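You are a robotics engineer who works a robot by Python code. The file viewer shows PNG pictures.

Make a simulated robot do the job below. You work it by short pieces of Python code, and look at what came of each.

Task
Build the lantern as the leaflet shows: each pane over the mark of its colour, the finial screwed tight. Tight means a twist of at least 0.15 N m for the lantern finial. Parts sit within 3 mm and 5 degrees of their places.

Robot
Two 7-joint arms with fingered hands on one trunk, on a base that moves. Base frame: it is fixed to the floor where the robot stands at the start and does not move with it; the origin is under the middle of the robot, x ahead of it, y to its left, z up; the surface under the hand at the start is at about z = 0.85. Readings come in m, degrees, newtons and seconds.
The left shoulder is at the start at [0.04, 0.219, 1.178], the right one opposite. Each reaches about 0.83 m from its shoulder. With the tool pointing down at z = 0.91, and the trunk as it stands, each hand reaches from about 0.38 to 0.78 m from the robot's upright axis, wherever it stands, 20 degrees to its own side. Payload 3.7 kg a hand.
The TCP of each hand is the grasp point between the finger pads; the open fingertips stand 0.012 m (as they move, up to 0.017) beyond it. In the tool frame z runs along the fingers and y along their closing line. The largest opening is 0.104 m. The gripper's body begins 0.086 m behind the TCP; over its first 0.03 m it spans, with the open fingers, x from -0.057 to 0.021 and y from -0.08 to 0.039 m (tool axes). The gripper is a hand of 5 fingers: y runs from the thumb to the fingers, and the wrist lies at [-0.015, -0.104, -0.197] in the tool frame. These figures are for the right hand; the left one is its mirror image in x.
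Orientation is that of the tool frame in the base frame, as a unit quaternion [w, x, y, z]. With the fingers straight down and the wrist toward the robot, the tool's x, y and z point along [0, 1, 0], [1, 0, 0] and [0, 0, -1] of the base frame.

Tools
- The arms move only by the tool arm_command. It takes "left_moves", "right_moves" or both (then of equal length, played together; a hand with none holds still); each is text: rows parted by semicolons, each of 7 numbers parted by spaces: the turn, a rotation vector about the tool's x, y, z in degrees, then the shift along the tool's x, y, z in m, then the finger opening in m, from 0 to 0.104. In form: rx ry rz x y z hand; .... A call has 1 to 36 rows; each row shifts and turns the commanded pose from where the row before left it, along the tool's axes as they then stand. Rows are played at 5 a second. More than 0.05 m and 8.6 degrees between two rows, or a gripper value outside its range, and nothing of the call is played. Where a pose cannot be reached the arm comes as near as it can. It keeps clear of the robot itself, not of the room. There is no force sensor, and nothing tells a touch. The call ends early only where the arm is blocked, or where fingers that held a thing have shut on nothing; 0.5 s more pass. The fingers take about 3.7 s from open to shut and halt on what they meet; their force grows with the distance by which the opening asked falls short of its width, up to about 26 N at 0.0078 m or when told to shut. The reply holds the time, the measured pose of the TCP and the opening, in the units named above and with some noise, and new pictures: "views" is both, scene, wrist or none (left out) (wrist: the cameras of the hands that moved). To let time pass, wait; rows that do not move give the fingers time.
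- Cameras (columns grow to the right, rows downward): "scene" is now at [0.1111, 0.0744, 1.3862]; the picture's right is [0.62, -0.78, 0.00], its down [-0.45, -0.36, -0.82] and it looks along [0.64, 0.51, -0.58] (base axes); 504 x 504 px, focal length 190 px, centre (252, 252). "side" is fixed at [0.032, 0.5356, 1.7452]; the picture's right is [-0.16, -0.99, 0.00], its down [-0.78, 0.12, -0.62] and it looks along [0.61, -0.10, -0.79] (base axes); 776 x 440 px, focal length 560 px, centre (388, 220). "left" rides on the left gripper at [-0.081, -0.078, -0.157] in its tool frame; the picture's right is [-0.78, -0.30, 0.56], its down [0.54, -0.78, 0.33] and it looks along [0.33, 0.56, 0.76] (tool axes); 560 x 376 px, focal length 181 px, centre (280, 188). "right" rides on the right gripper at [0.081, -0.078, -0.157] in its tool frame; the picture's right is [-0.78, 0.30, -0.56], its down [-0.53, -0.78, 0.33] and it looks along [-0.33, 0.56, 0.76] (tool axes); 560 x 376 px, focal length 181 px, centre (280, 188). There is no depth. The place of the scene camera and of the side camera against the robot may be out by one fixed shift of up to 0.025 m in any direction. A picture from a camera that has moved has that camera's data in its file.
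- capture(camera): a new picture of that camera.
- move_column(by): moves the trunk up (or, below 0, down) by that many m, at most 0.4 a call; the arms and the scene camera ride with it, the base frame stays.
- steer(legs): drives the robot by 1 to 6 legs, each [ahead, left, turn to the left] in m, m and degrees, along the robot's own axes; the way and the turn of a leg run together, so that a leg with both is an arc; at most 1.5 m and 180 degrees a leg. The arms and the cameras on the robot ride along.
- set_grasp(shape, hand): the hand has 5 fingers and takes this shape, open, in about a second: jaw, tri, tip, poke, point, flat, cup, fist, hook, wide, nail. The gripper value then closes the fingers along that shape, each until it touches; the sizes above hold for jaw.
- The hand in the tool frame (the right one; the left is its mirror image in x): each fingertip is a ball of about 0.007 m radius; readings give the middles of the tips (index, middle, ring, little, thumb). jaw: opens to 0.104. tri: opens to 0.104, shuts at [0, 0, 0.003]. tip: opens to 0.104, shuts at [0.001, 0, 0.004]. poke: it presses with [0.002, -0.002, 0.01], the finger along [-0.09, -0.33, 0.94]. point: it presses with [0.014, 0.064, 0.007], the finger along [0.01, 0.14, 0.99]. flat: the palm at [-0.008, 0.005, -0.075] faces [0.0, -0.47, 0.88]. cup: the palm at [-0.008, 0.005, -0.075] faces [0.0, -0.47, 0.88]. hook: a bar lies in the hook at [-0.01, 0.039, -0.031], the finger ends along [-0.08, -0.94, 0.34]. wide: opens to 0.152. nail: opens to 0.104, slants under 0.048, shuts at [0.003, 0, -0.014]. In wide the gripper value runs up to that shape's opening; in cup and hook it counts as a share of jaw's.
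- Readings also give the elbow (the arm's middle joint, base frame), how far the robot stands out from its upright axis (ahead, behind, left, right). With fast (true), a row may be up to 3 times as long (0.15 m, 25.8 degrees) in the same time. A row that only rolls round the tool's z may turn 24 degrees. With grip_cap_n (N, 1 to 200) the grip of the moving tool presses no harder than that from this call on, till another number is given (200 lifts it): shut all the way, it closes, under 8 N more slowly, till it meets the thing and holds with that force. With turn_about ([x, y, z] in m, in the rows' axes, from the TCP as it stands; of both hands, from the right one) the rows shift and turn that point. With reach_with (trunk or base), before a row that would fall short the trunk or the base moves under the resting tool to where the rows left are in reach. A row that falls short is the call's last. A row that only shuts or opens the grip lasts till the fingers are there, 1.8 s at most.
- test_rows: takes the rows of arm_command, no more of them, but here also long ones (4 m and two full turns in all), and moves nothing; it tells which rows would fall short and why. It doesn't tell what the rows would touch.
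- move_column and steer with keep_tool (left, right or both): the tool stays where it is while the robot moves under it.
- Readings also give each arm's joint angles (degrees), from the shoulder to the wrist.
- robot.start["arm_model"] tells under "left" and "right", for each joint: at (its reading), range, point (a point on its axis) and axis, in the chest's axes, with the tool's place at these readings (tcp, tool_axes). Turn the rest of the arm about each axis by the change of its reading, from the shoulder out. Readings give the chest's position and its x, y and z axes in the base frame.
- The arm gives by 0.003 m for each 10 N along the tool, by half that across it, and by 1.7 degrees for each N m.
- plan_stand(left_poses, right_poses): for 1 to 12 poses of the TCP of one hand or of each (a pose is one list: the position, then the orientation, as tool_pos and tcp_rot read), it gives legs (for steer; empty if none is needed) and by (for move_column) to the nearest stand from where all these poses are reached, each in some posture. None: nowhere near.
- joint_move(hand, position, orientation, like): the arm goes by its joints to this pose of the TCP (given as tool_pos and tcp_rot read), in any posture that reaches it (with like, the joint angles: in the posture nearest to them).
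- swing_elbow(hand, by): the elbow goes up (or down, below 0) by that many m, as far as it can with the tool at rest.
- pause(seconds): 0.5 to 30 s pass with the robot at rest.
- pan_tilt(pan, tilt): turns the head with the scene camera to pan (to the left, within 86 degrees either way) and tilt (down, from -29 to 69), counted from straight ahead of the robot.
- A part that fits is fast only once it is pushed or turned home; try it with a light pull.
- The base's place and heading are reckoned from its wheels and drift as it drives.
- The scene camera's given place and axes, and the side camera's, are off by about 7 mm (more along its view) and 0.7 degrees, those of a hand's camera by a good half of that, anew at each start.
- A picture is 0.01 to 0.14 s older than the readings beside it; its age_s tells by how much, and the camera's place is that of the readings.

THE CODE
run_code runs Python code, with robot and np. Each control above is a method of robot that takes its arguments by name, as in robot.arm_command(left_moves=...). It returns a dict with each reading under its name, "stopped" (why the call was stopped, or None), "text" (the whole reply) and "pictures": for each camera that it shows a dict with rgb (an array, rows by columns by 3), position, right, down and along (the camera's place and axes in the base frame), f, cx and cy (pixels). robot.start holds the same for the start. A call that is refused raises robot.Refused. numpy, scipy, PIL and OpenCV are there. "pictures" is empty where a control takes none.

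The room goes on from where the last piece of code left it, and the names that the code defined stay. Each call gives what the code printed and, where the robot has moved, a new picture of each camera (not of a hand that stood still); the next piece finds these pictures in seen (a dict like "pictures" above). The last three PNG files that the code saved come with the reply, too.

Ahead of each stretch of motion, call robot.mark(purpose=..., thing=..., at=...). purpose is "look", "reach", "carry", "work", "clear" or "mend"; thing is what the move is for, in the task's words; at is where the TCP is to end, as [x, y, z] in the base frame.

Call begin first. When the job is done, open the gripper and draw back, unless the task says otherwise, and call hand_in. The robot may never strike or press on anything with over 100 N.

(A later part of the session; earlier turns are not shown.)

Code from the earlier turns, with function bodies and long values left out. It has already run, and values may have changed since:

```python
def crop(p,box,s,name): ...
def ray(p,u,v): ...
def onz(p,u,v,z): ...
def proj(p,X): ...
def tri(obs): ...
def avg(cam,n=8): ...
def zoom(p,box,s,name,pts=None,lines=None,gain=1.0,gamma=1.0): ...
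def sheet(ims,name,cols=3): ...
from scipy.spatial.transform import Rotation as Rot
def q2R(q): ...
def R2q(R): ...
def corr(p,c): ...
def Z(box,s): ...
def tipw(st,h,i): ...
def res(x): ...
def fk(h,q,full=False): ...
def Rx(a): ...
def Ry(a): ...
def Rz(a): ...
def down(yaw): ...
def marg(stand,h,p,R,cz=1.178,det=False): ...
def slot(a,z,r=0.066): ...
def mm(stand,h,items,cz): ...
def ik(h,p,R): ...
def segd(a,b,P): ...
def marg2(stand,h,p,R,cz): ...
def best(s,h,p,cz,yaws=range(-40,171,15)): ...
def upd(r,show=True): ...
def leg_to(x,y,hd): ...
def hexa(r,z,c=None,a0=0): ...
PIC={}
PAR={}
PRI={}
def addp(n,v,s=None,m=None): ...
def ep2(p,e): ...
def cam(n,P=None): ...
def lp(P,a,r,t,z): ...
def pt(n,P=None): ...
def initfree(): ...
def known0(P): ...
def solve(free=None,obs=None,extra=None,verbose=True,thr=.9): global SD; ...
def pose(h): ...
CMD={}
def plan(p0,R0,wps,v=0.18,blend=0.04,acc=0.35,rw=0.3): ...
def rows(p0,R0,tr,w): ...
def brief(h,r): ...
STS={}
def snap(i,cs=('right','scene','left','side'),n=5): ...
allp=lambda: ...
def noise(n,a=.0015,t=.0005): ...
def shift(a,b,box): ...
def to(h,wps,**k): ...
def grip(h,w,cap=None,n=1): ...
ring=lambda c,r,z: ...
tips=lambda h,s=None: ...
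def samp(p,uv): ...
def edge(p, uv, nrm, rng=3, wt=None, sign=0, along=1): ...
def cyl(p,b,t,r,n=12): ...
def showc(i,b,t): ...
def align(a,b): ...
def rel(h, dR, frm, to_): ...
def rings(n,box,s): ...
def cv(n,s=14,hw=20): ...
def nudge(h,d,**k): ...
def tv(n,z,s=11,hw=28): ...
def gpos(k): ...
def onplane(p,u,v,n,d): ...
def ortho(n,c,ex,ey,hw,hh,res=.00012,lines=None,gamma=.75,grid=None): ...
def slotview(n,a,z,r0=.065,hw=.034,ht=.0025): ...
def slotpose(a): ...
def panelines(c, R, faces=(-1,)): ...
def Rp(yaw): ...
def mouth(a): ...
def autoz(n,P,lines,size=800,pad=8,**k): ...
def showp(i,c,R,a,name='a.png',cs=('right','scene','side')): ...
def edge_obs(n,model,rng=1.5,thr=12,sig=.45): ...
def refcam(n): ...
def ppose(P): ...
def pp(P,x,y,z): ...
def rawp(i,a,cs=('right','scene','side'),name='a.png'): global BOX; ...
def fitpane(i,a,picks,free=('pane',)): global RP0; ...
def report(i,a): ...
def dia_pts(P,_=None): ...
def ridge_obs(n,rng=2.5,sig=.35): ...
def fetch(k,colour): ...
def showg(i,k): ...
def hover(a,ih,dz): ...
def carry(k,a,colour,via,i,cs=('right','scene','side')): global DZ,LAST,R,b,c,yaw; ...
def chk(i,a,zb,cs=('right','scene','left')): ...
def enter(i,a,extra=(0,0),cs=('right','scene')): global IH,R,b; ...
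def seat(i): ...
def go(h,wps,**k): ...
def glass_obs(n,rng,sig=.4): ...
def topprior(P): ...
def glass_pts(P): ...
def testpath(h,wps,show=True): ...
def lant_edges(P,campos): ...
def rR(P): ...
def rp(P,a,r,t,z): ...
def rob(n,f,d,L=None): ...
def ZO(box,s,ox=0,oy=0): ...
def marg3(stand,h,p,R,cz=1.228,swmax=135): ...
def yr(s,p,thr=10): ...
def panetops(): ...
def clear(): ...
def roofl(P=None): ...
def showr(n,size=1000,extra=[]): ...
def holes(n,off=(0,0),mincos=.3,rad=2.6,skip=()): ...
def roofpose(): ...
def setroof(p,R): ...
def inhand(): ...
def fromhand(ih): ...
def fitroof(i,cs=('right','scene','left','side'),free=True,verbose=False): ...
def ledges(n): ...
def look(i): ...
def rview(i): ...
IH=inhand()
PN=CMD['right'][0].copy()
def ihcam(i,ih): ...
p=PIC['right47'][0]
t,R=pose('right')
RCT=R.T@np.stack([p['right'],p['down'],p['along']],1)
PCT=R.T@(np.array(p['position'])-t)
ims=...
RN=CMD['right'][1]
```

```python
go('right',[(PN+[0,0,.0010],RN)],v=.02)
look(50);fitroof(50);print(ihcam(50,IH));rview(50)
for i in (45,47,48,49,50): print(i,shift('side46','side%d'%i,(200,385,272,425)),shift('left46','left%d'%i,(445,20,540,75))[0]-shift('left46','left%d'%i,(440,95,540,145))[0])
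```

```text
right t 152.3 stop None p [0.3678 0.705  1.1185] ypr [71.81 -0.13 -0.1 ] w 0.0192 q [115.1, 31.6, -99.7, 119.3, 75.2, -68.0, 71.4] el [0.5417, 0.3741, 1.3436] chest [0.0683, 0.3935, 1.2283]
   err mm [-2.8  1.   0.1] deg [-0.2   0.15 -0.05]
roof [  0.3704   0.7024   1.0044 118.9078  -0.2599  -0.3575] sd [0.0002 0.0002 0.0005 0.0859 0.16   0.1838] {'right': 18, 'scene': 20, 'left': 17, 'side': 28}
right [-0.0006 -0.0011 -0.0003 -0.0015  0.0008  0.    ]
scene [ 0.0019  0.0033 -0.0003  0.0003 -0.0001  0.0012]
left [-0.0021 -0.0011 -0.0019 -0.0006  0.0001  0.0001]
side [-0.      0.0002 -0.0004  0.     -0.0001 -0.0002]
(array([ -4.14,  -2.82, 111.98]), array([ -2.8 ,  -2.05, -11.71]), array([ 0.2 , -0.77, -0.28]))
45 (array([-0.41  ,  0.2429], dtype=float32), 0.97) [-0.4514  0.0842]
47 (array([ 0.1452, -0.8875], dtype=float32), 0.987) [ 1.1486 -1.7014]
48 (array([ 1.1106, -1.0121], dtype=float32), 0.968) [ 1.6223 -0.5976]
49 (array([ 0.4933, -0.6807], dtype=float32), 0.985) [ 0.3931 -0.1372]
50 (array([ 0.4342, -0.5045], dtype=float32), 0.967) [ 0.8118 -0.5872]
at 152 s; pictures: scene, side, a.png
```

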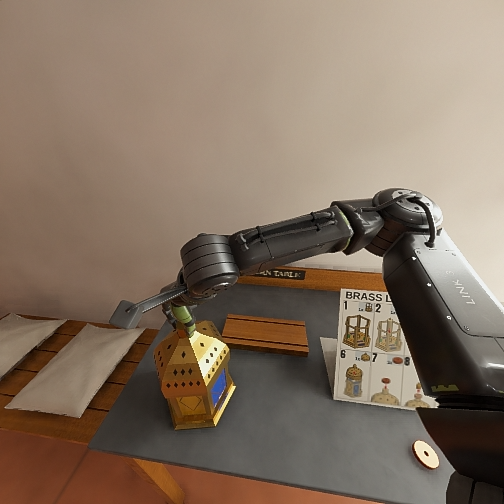

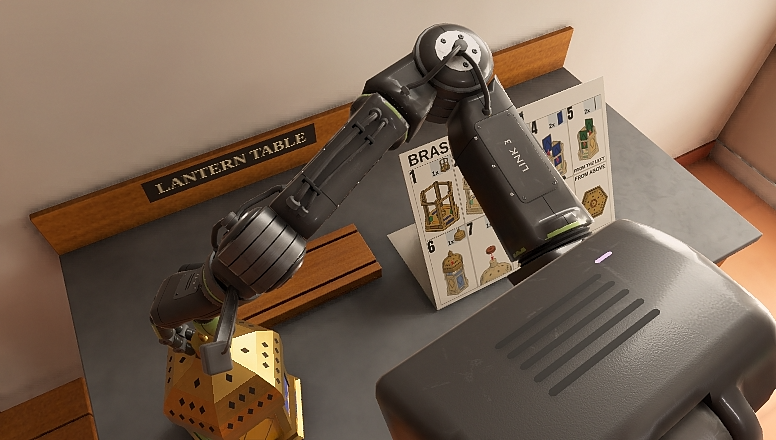

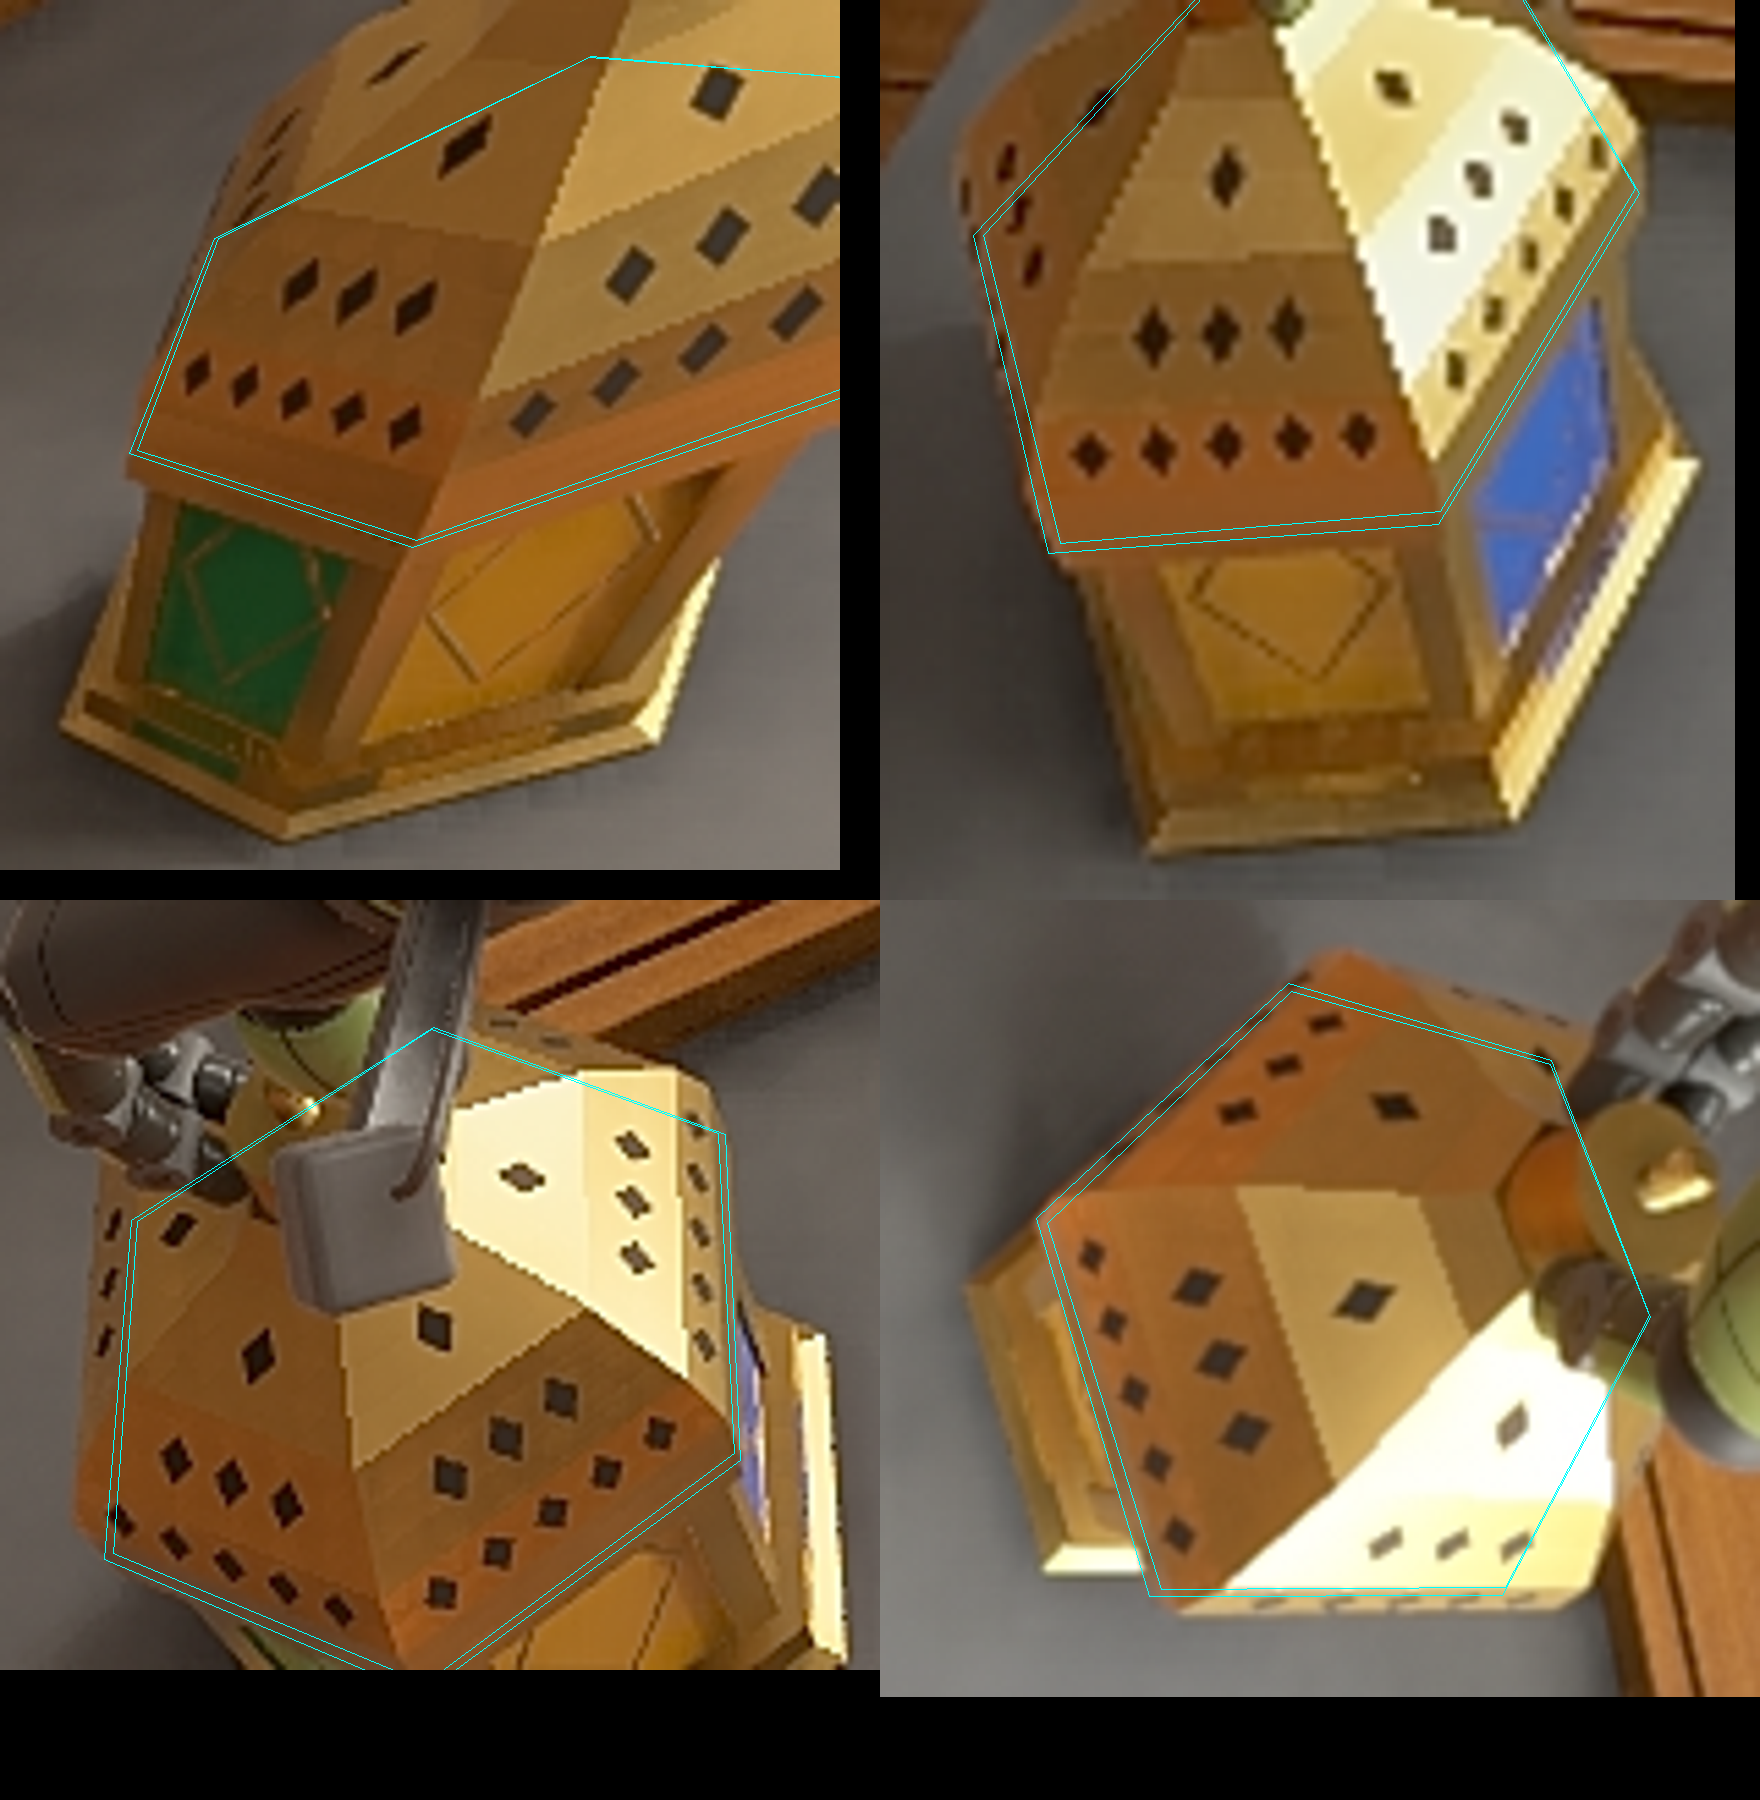

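```python
print(shift('side49','side50',(170,385,272,425)))
go('right',[(PN+[0,0,.0022],RN)],v=.02)
look(51);fitroof(51);print(ihcam(51,IH));rview(51)
print(shift('side49','side51',(170,385,272,425)))
print('base',shift('side13','side51',(288,415,310,440)))
for i in (50,51): print(i,shift('left46','left%d'%i,(445,20,540,75))[0]-shift('left46','left%d'%i,(440,95,540,145))[0])
```

```text
(array([-0.0522,  0.076 ], dtype=float32), 0.993)
right t 152.9 stop None p [0.3718 0.7042 1.1207] ypr [71.81 -0.36 -0.06] w 0.0192 q [116.1, 31.7, -100.6, 119.1, 75.8, -67.2, 71.2] el [0.5378, 0.3732, 1.3506] chest [0.0682, 0.3932, 1.2287]
   err mm [1.2 0.2 1.1] deg [ 0.03  0.11 -0.05]
roof [  0.3704   0.7021   1.0067 118.5959  -0.4745   0.3802] sd [0.0003 0.0002 0.0005 0.0845 0.1662 0.184 ] {'right': 18, 'scene': 21, 'left': 0, 'side': 29}
right [ 0.0007 -0.0009 -0.0003 -0.0004 -0.0004 -0.0001]
scene [ 0.0015  0.0028 -0.0001  0.0002 -0.0001  0.001 ]
left [0. 0. 0. 0. 0. 0.]
side [-0.      0.0002 -0.0004  0.     -0.0001 -0.0002]
(array([ -2.72,  -3.19, 112.01]), array([ -2.82,  -1.99, -11.68]), array([ 0.4 , -0.11, -0.18]))
(array([-0.7763, -1.2384], dtype=float32), 0.96)
base (array([-0.0303, -0.1387], dtype=float32), 0.995)
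50 [ 0.8118 -0.5872]
51 [ 1.6274 -2.7463]
at 153 s; pictures: scene, side, a.png
```

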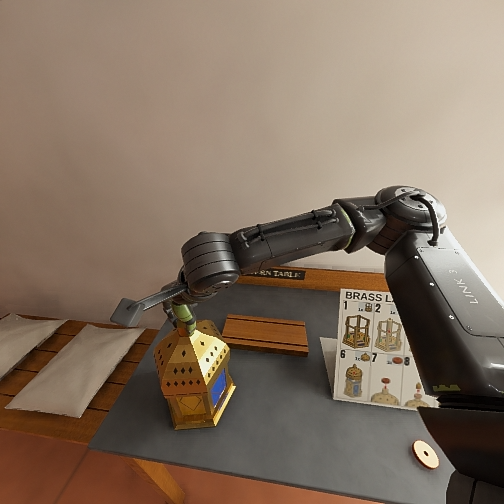

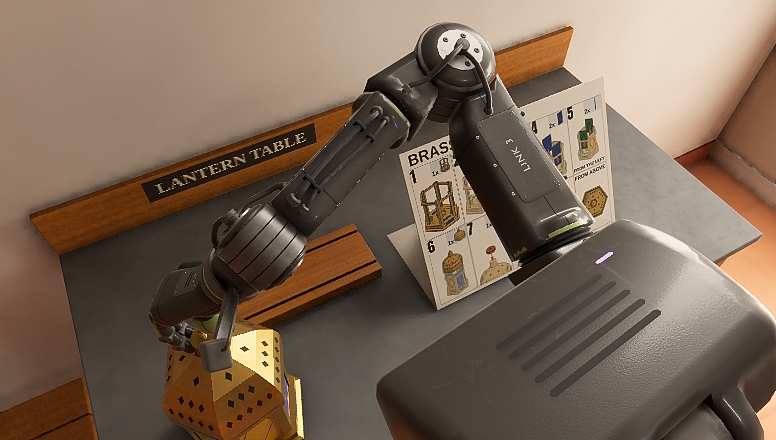

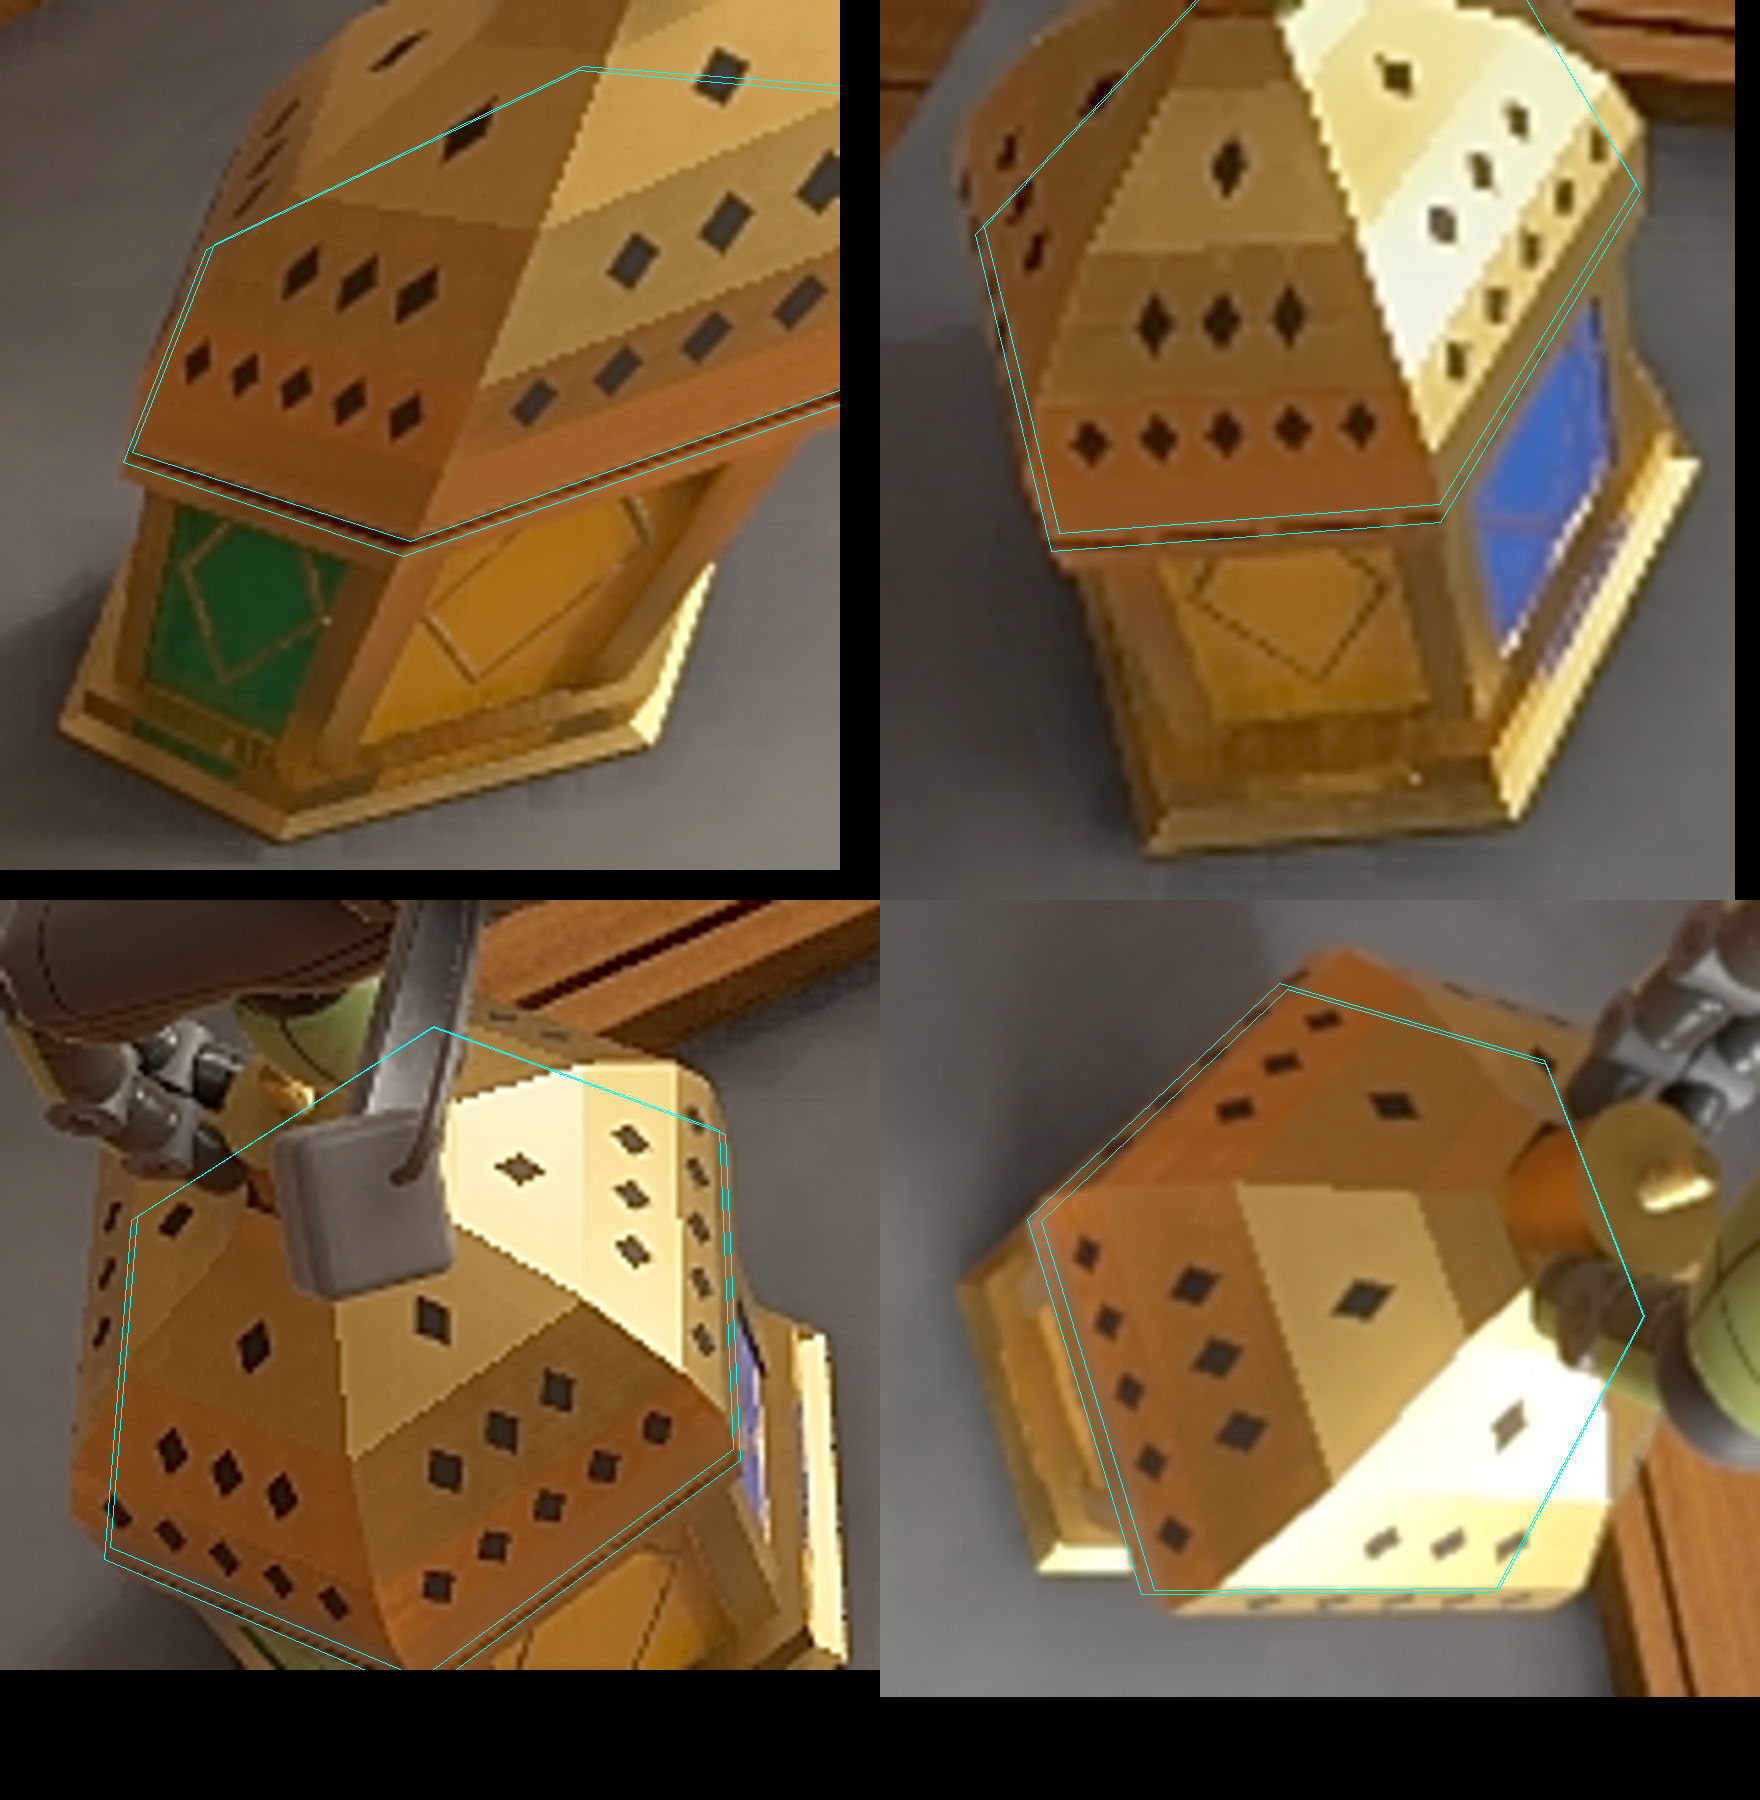

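```python
PN2=PN+[-.0007,0,0];RN2=Rz(-.3)@RN
go('right',[(PN2+[0,0,.021],RN2)],v=.06)
go('right',[(PN2+[0,0,-.001],RN2)],v=.035)
look(52);fitroof(52)
if abs(PAR['roof'][2]-1.0044)<.0012:
    nudge('right',[0,0,-.009],v=.025)
    look(53);fitroof(53);rview(53)
    print('side',shift('side13','side53',(288,415,310,440)))
```

```text
right t 153.8 stop None p [0.3697 0.7064 1.1398] ypr [71.81 -0.23  0.04] w 0.0191 q [117.7, 31.6, -98.8, 117.8, 79.0, -68.5, 69.2] el [0.5367, 0.3703, 1.3552] chest [0.068, 0.3932, 1.2287]
   err mm [-0.2  2.4  1.4] deg [-0.07  0.24  0.25]
right t 154.9 stop None p [0.369  0.7034 1.1187] ypr [71.81 -0.23  0.04] w 0.0194 q [115.4, 31.7, -100.2, 119.5, 75.1, -67.5, 71.6] el [0.5418, 0.3739, 1.3475] chest [0.068, 0.3933, 1.2287]
   err mm [-0.9 -0.6  2.3] deg [-0.07  0.24  0.25]
roof [  0.37     0.702    1.0046 118.5196  -0.095   -0.0581] sd [0.0002 0.0002 0.0005 0.0839 0.1556 0.1757] {'right': 18, 'scene': 20, 'left': 17, 'side': 28}
right [ 0.0004 -0.0005 -0.0002 -0.0003 -0.0004  0.0001]
scene [ 0.003   0.0025 -0.0002  0.0002 -0.0002  0.0008]
left [-0.0017 -0.002   0.0017 -0.0001  0.0004  0.0002]
side [-0.      0.0002 -0.0004  0.     -0.0001 -0.0002]
right t 155.8 stop None p [0.3691 0.7042 1.1174] ypr [71.81 -0.7  -0.  ] w 0.0194 q [114.9, 31.5, -100.3, 119.4, 74.1, -67.4, 72.0] el [0.5394, 0.3762, 1.3455] chest [0.0656, 0.3907, 1.2289]
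   err mm [-0.8  0.2 10. ] deg [0.36 0.05 0.25]
roof [  0.3705   0.7024   1.003  118.5949   0.0583  -0.0649] sd [0.0002 0.0002 0.0005 0.0817 0.1495 0.1695] {'right': 18, 'scene': 20, 'left': 18, 'side': 29}
right [-0.0005 -0.0011  0.0002 -0.0005  0.0002 -0.0004]
scene [ 0.0012  0.0031  0.      0.0002 -0.      0.0019]
left [-0.0034 -0.0001  0.0006 -0.0001  0.0005  0.0001]
side [-0.      0.0002 -0.0004  0.     -0.0001 -0.0002]
side (array([-0.0024, -0.1433], dtype=float32), 0.995)
at 156 s; pictures: scene, right, side, a.png
```

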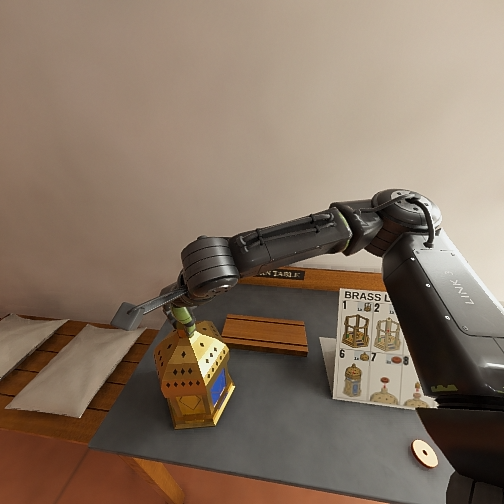

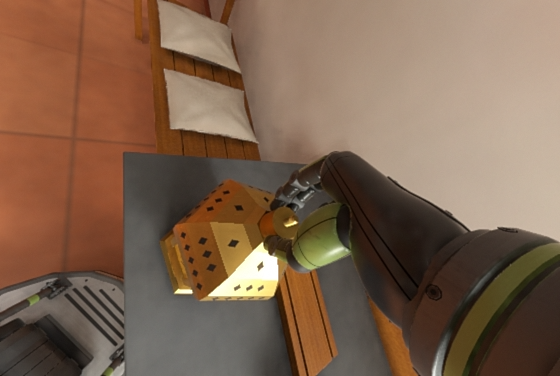

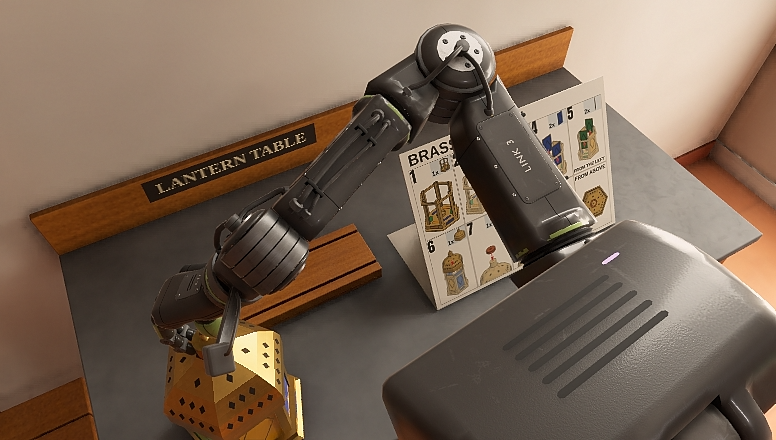

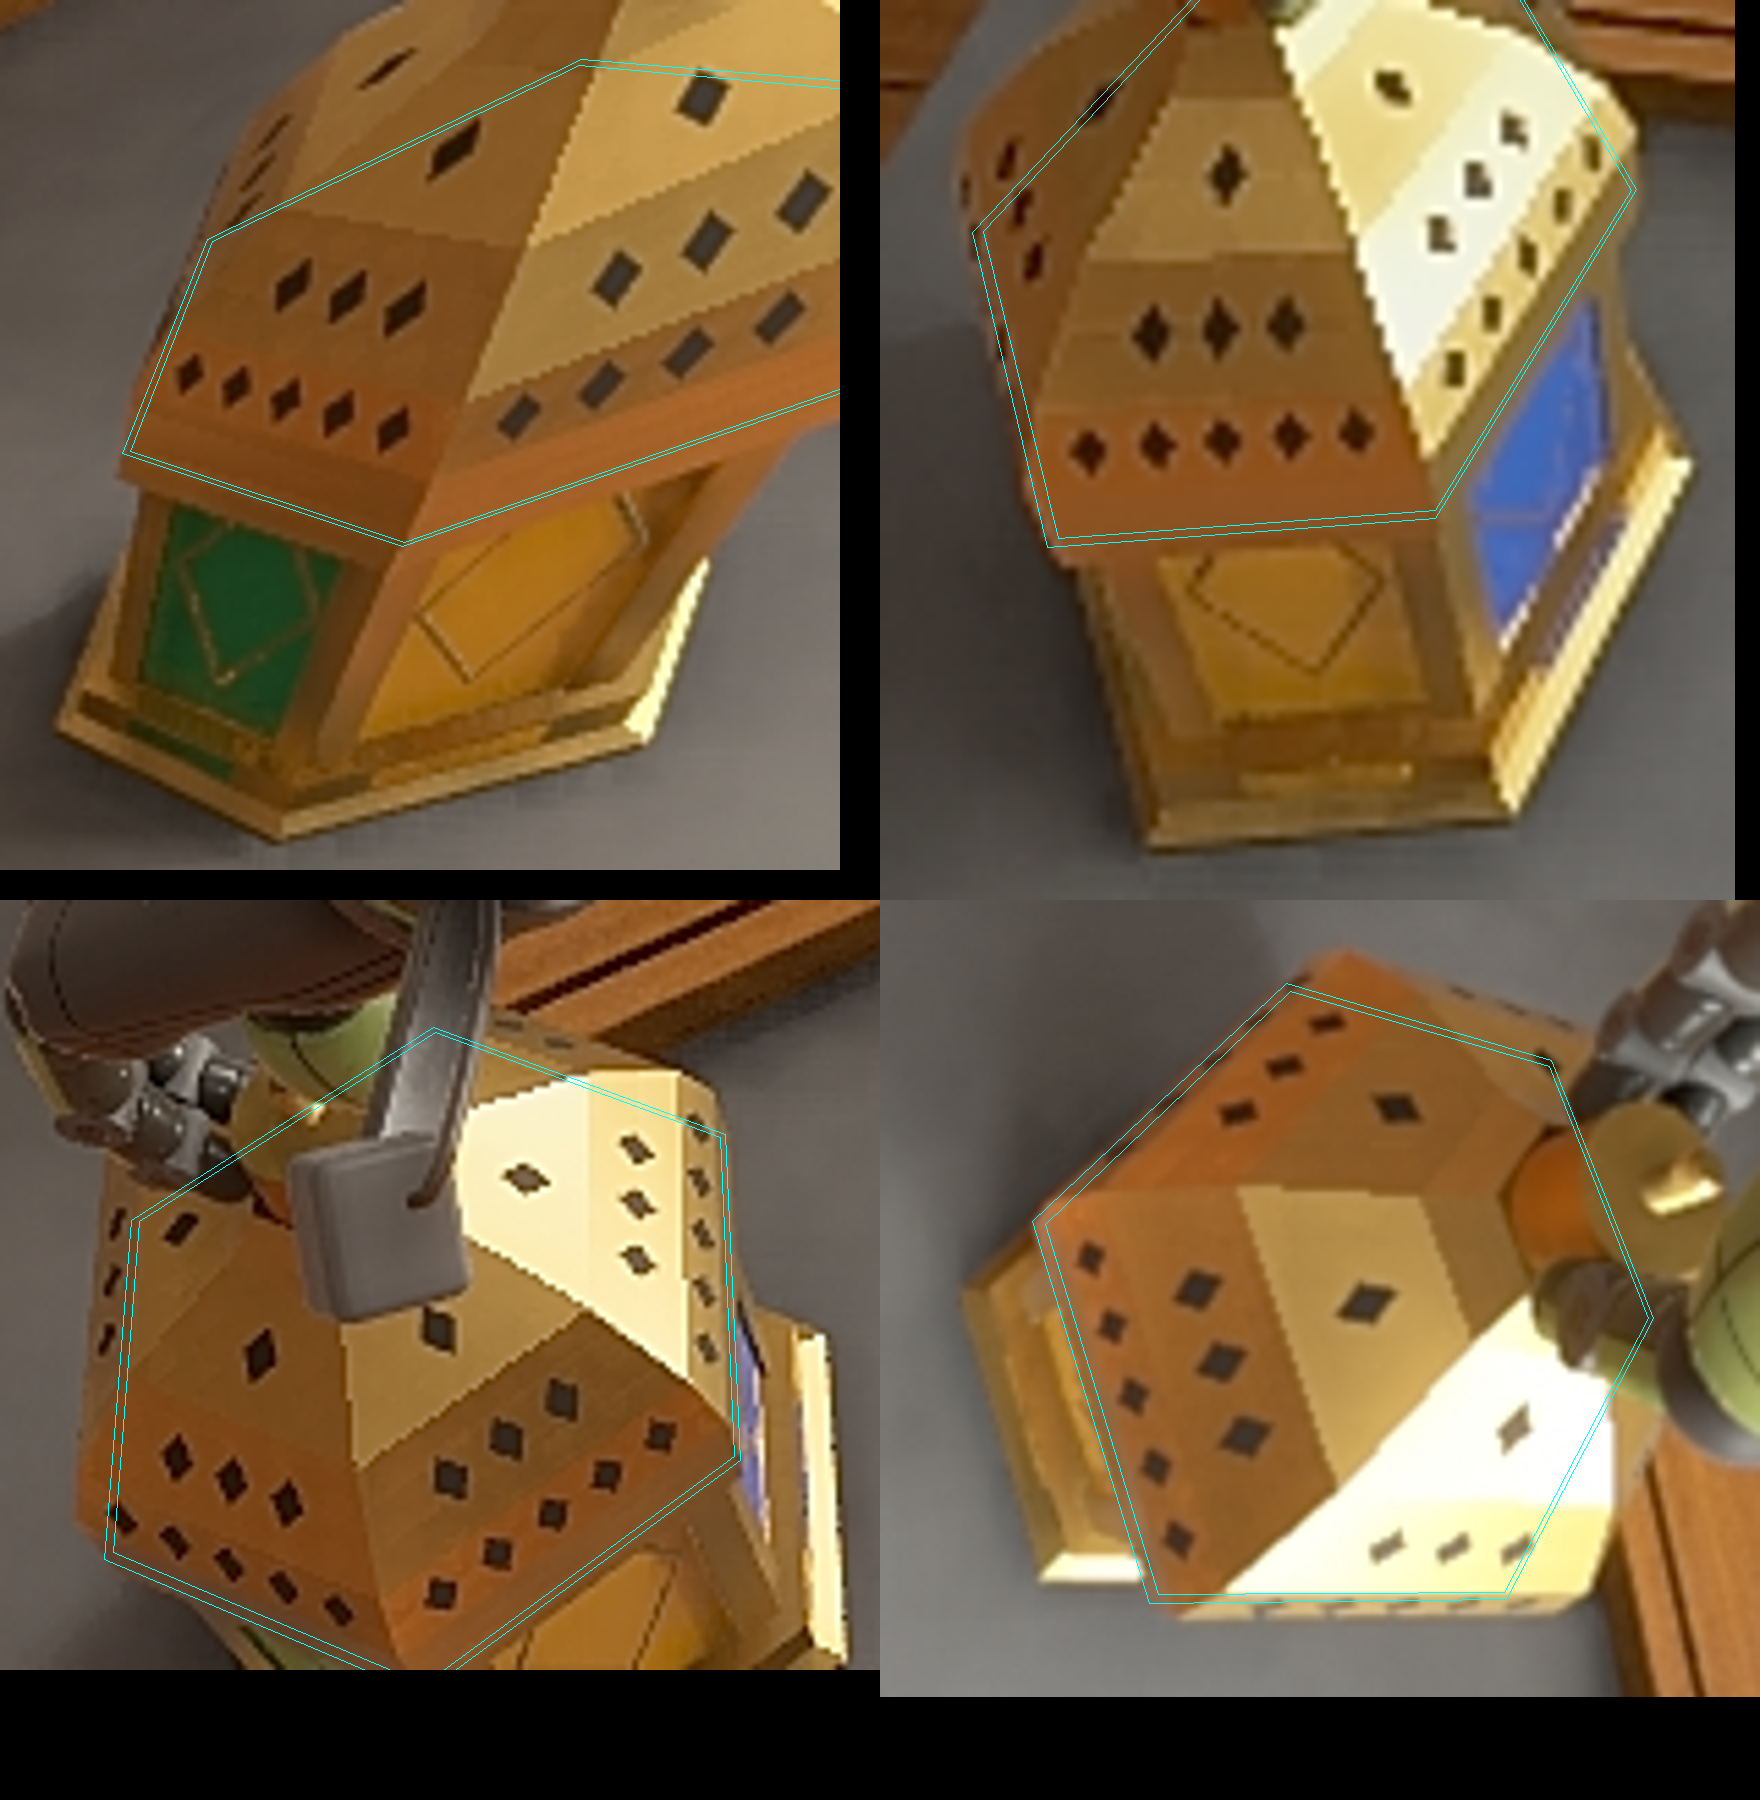

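```python
W=pt('washer');print(W,pt('fintip'))
ims=[]
for n in PIC:
    if n.startswith('left'): continue
    try: p=cam(n)
    except Exception: continue
    d=W-p['position'];uv=proj(p,W)
    if d@p['along']>0 and 10<uv[0]<p['rgb'].shape[1]-10 and 10<uv[1]<p['rgb'].shape[0]-10: print(n,uv.round(0),round(p['f']/(d@p['along'])),end=' | ')
print()
for y in (70,90,110,130):
    print('yaw',y)
    testpath('right',[(PN+[0,0,.06],RN),(np.array([.43,.42,1.12]),down((y+71)/2)),(W+[0,0,.08],down(y)),(W+[0,0,.001],down(y))])
```

```text
[0.4741 0.1669 0.8632] [0.5181 0.0126 0.8962]
side0 [546. 304.] 554 | scene0 [299. 323.] 313 | scene1 [364. 335.] 278 | right0 [144. 208.] 606 | scene2 [364. 334.] 278 | side2 [546. 304.] 554 | scene3 [364. 334.] 278 | side3 [546. 304.] 554 | scene4 [364. 334.] 278 | side4 [546. 304.] 554 | scene5 [364. 334.] 278 | side5 [546. 304.] 554 | scene6 [364. 335.] 278 | side6 [546. 304.] 554 | scene7 [364. 334.] 278 | side7 [546. 304.] 554 | scene8 [363. 334.] 278 | side8 [546. 304.] 554 | scene9 [363. 334.] 277 | side9 [546. 304.] 554 | scene10 [364. 335.] 278 | side10 [546. 304.] 554 | scene11 [364. 334.] 279 | side11 [546. 304.] 554 | scene12 [364. 334.] 279 | side12 [546. 304.] 554 | scene13 [364. 334.] 278 | side13 [546. 304.] 554 | scene14 [364. 335.] 279 | side14 [546. 304.] 554 | scene15 [364. 335.] 278 | side15 [546. 304.] 554 | scene16 [364. 334.] 278 | side16 [546. 304.] 554 | scene17 [364. 335.] 279 | side17 [546. 304.] 554 | right18 [358. 344.] 333 | scene18 [364. 334.] 279 | side18 [546. 303.] 554 | right19 [364. 344.] 340 | scene19 [364. 335.] 278 | side19 [546. 304.] 554 | right20 [407. 356.] 407 | scene20 [364. 334.] 278 | side20 [546. 304.] 554 | scene21 [364. 334.] 279 | side21 [546. 304.] 554 | scene22 [364. 335.] 278 | side22 [546.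 304.] 554 | scene23 [364. 335.] 278 | side23 [546. 304.] 554 | scene24 [364. 334.] 278 | side24 [546. 304.] 554 | scene25 [364. 335.] 278 | side25 [546. 304.] 554 | scene26 [364. 335.] 278 | side26 [546. 304.] 554 | scene27 [364. 334.] 278 | side27 [546. 304.] 554 | scene28 [364. 334.] 278 | side28 [546. 304.] 554 | scene29 [364. 334.] 279 | side29 [546. 304.] 554 | right30 [337. 187.] 226 | scene30 [364. 334.] 278 | side30 [546. 304.] 554 | right31 [342. 190.] 232 | scene31 [365. 335.] 278 | side31 [546. 304.] 554 | right32 [367. 180.] 261 | scene32 [364. 334.] 278 | side32 [546. 304.] 554 | scene33 [364. 335.] 278 | side33 [546. 304.] 554 | right34 [336. 215.] 251 | scene34 [364. 335.] 278 | side34 [546. 304.] 554 | right35 [339. 209.] 255 | scene35 [364. 335.] 278 | side35 [546. 304.] 554 | right36 [366. 199.] 291 | scene36 [364. 334.] 278 | side36 [546. 304.] 554 | right37 [337. 211.] 270 | scene37 [364. 335.] 278 | side37 [546. 304.] 554 | right38 [366. 299.] 303 | scene38 [426. 454.] 450 | side38 [546. 304.] 554 | scene39 [426. 453.] 450 | side39 [546. 304.] 554 | scene40 [426. 453.] 450 | side40 [546. 304.] 554 | scene41 [426. 453.] 450 | side41 [546. 304.] 554 | scene42 [426. 453.] 450 | side42 [546. 304.] 554 | scene43 [426. 454.] 451 | side43 [546. 304.] 554 | scene44 [426. 454.] 450 | side44 [546. 304.] 554 | scene45 [426. 454.] 450 | side45 [546. 304.] 554 | scene46 [426. 454.] 450 | side46 [546. 304.] 554 | scene47 [426. 454.] 450 | side47 [546. 304.] 554 | scene48 [426. 454.] 451 | side48 [546. 304.] 554 | scene49 [425. 453.] 449 | side49 [546. 304.] 554 | scene50 [426. 454.] 451 | side50 [546. 304.] 554 | scene51 [426. 454.] 450 | side51 [546. 304.] 554 | scene52 [426. 454.] 451 | side52 [546. 304.] 554 | scene53 [425. 453.] 449 | side53 [546. 304.] 554 |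 
yaw 70
right hand would fall short: row 2, 3, 4 (row 2: joint 4 at its end (1 is at the shoulder); short by 0.125 m and 0.0 degrees; another posture of the arm reaches the last pose; with reach_with the robot looks for a place from which the rows are in reach)
yaw 90
right hand would fall short: row 2, 3, 4 (row 2: joint 4 at its end (1 is at the shoulder); short by 0.116 m and 3.0 degrees; another posture of the arm reaches the last pose; with reach_with the robot looks for a place from which the rows are in reach)
yaw 110
right hand would fall short: row 2, 3, 4 (row 2: joint 4 at its end (1 is at the shoulder); short by 0.098 m and 6.0 degrees; another posture of the arm reaches the last pose; with reach_with the robot looks for a place from which the rows are in reach)
yaw 130
right hand would fall short: row 2, 3 (row 2: joint 4 at its end (1 is at the shoulder); short by 0.062 m and 6.0 degrees; another posture of the arm reaches the last pose; with reach_with the robot looks for a place from which the rows are in reach)
at 156 s; pictures: scene, side
```

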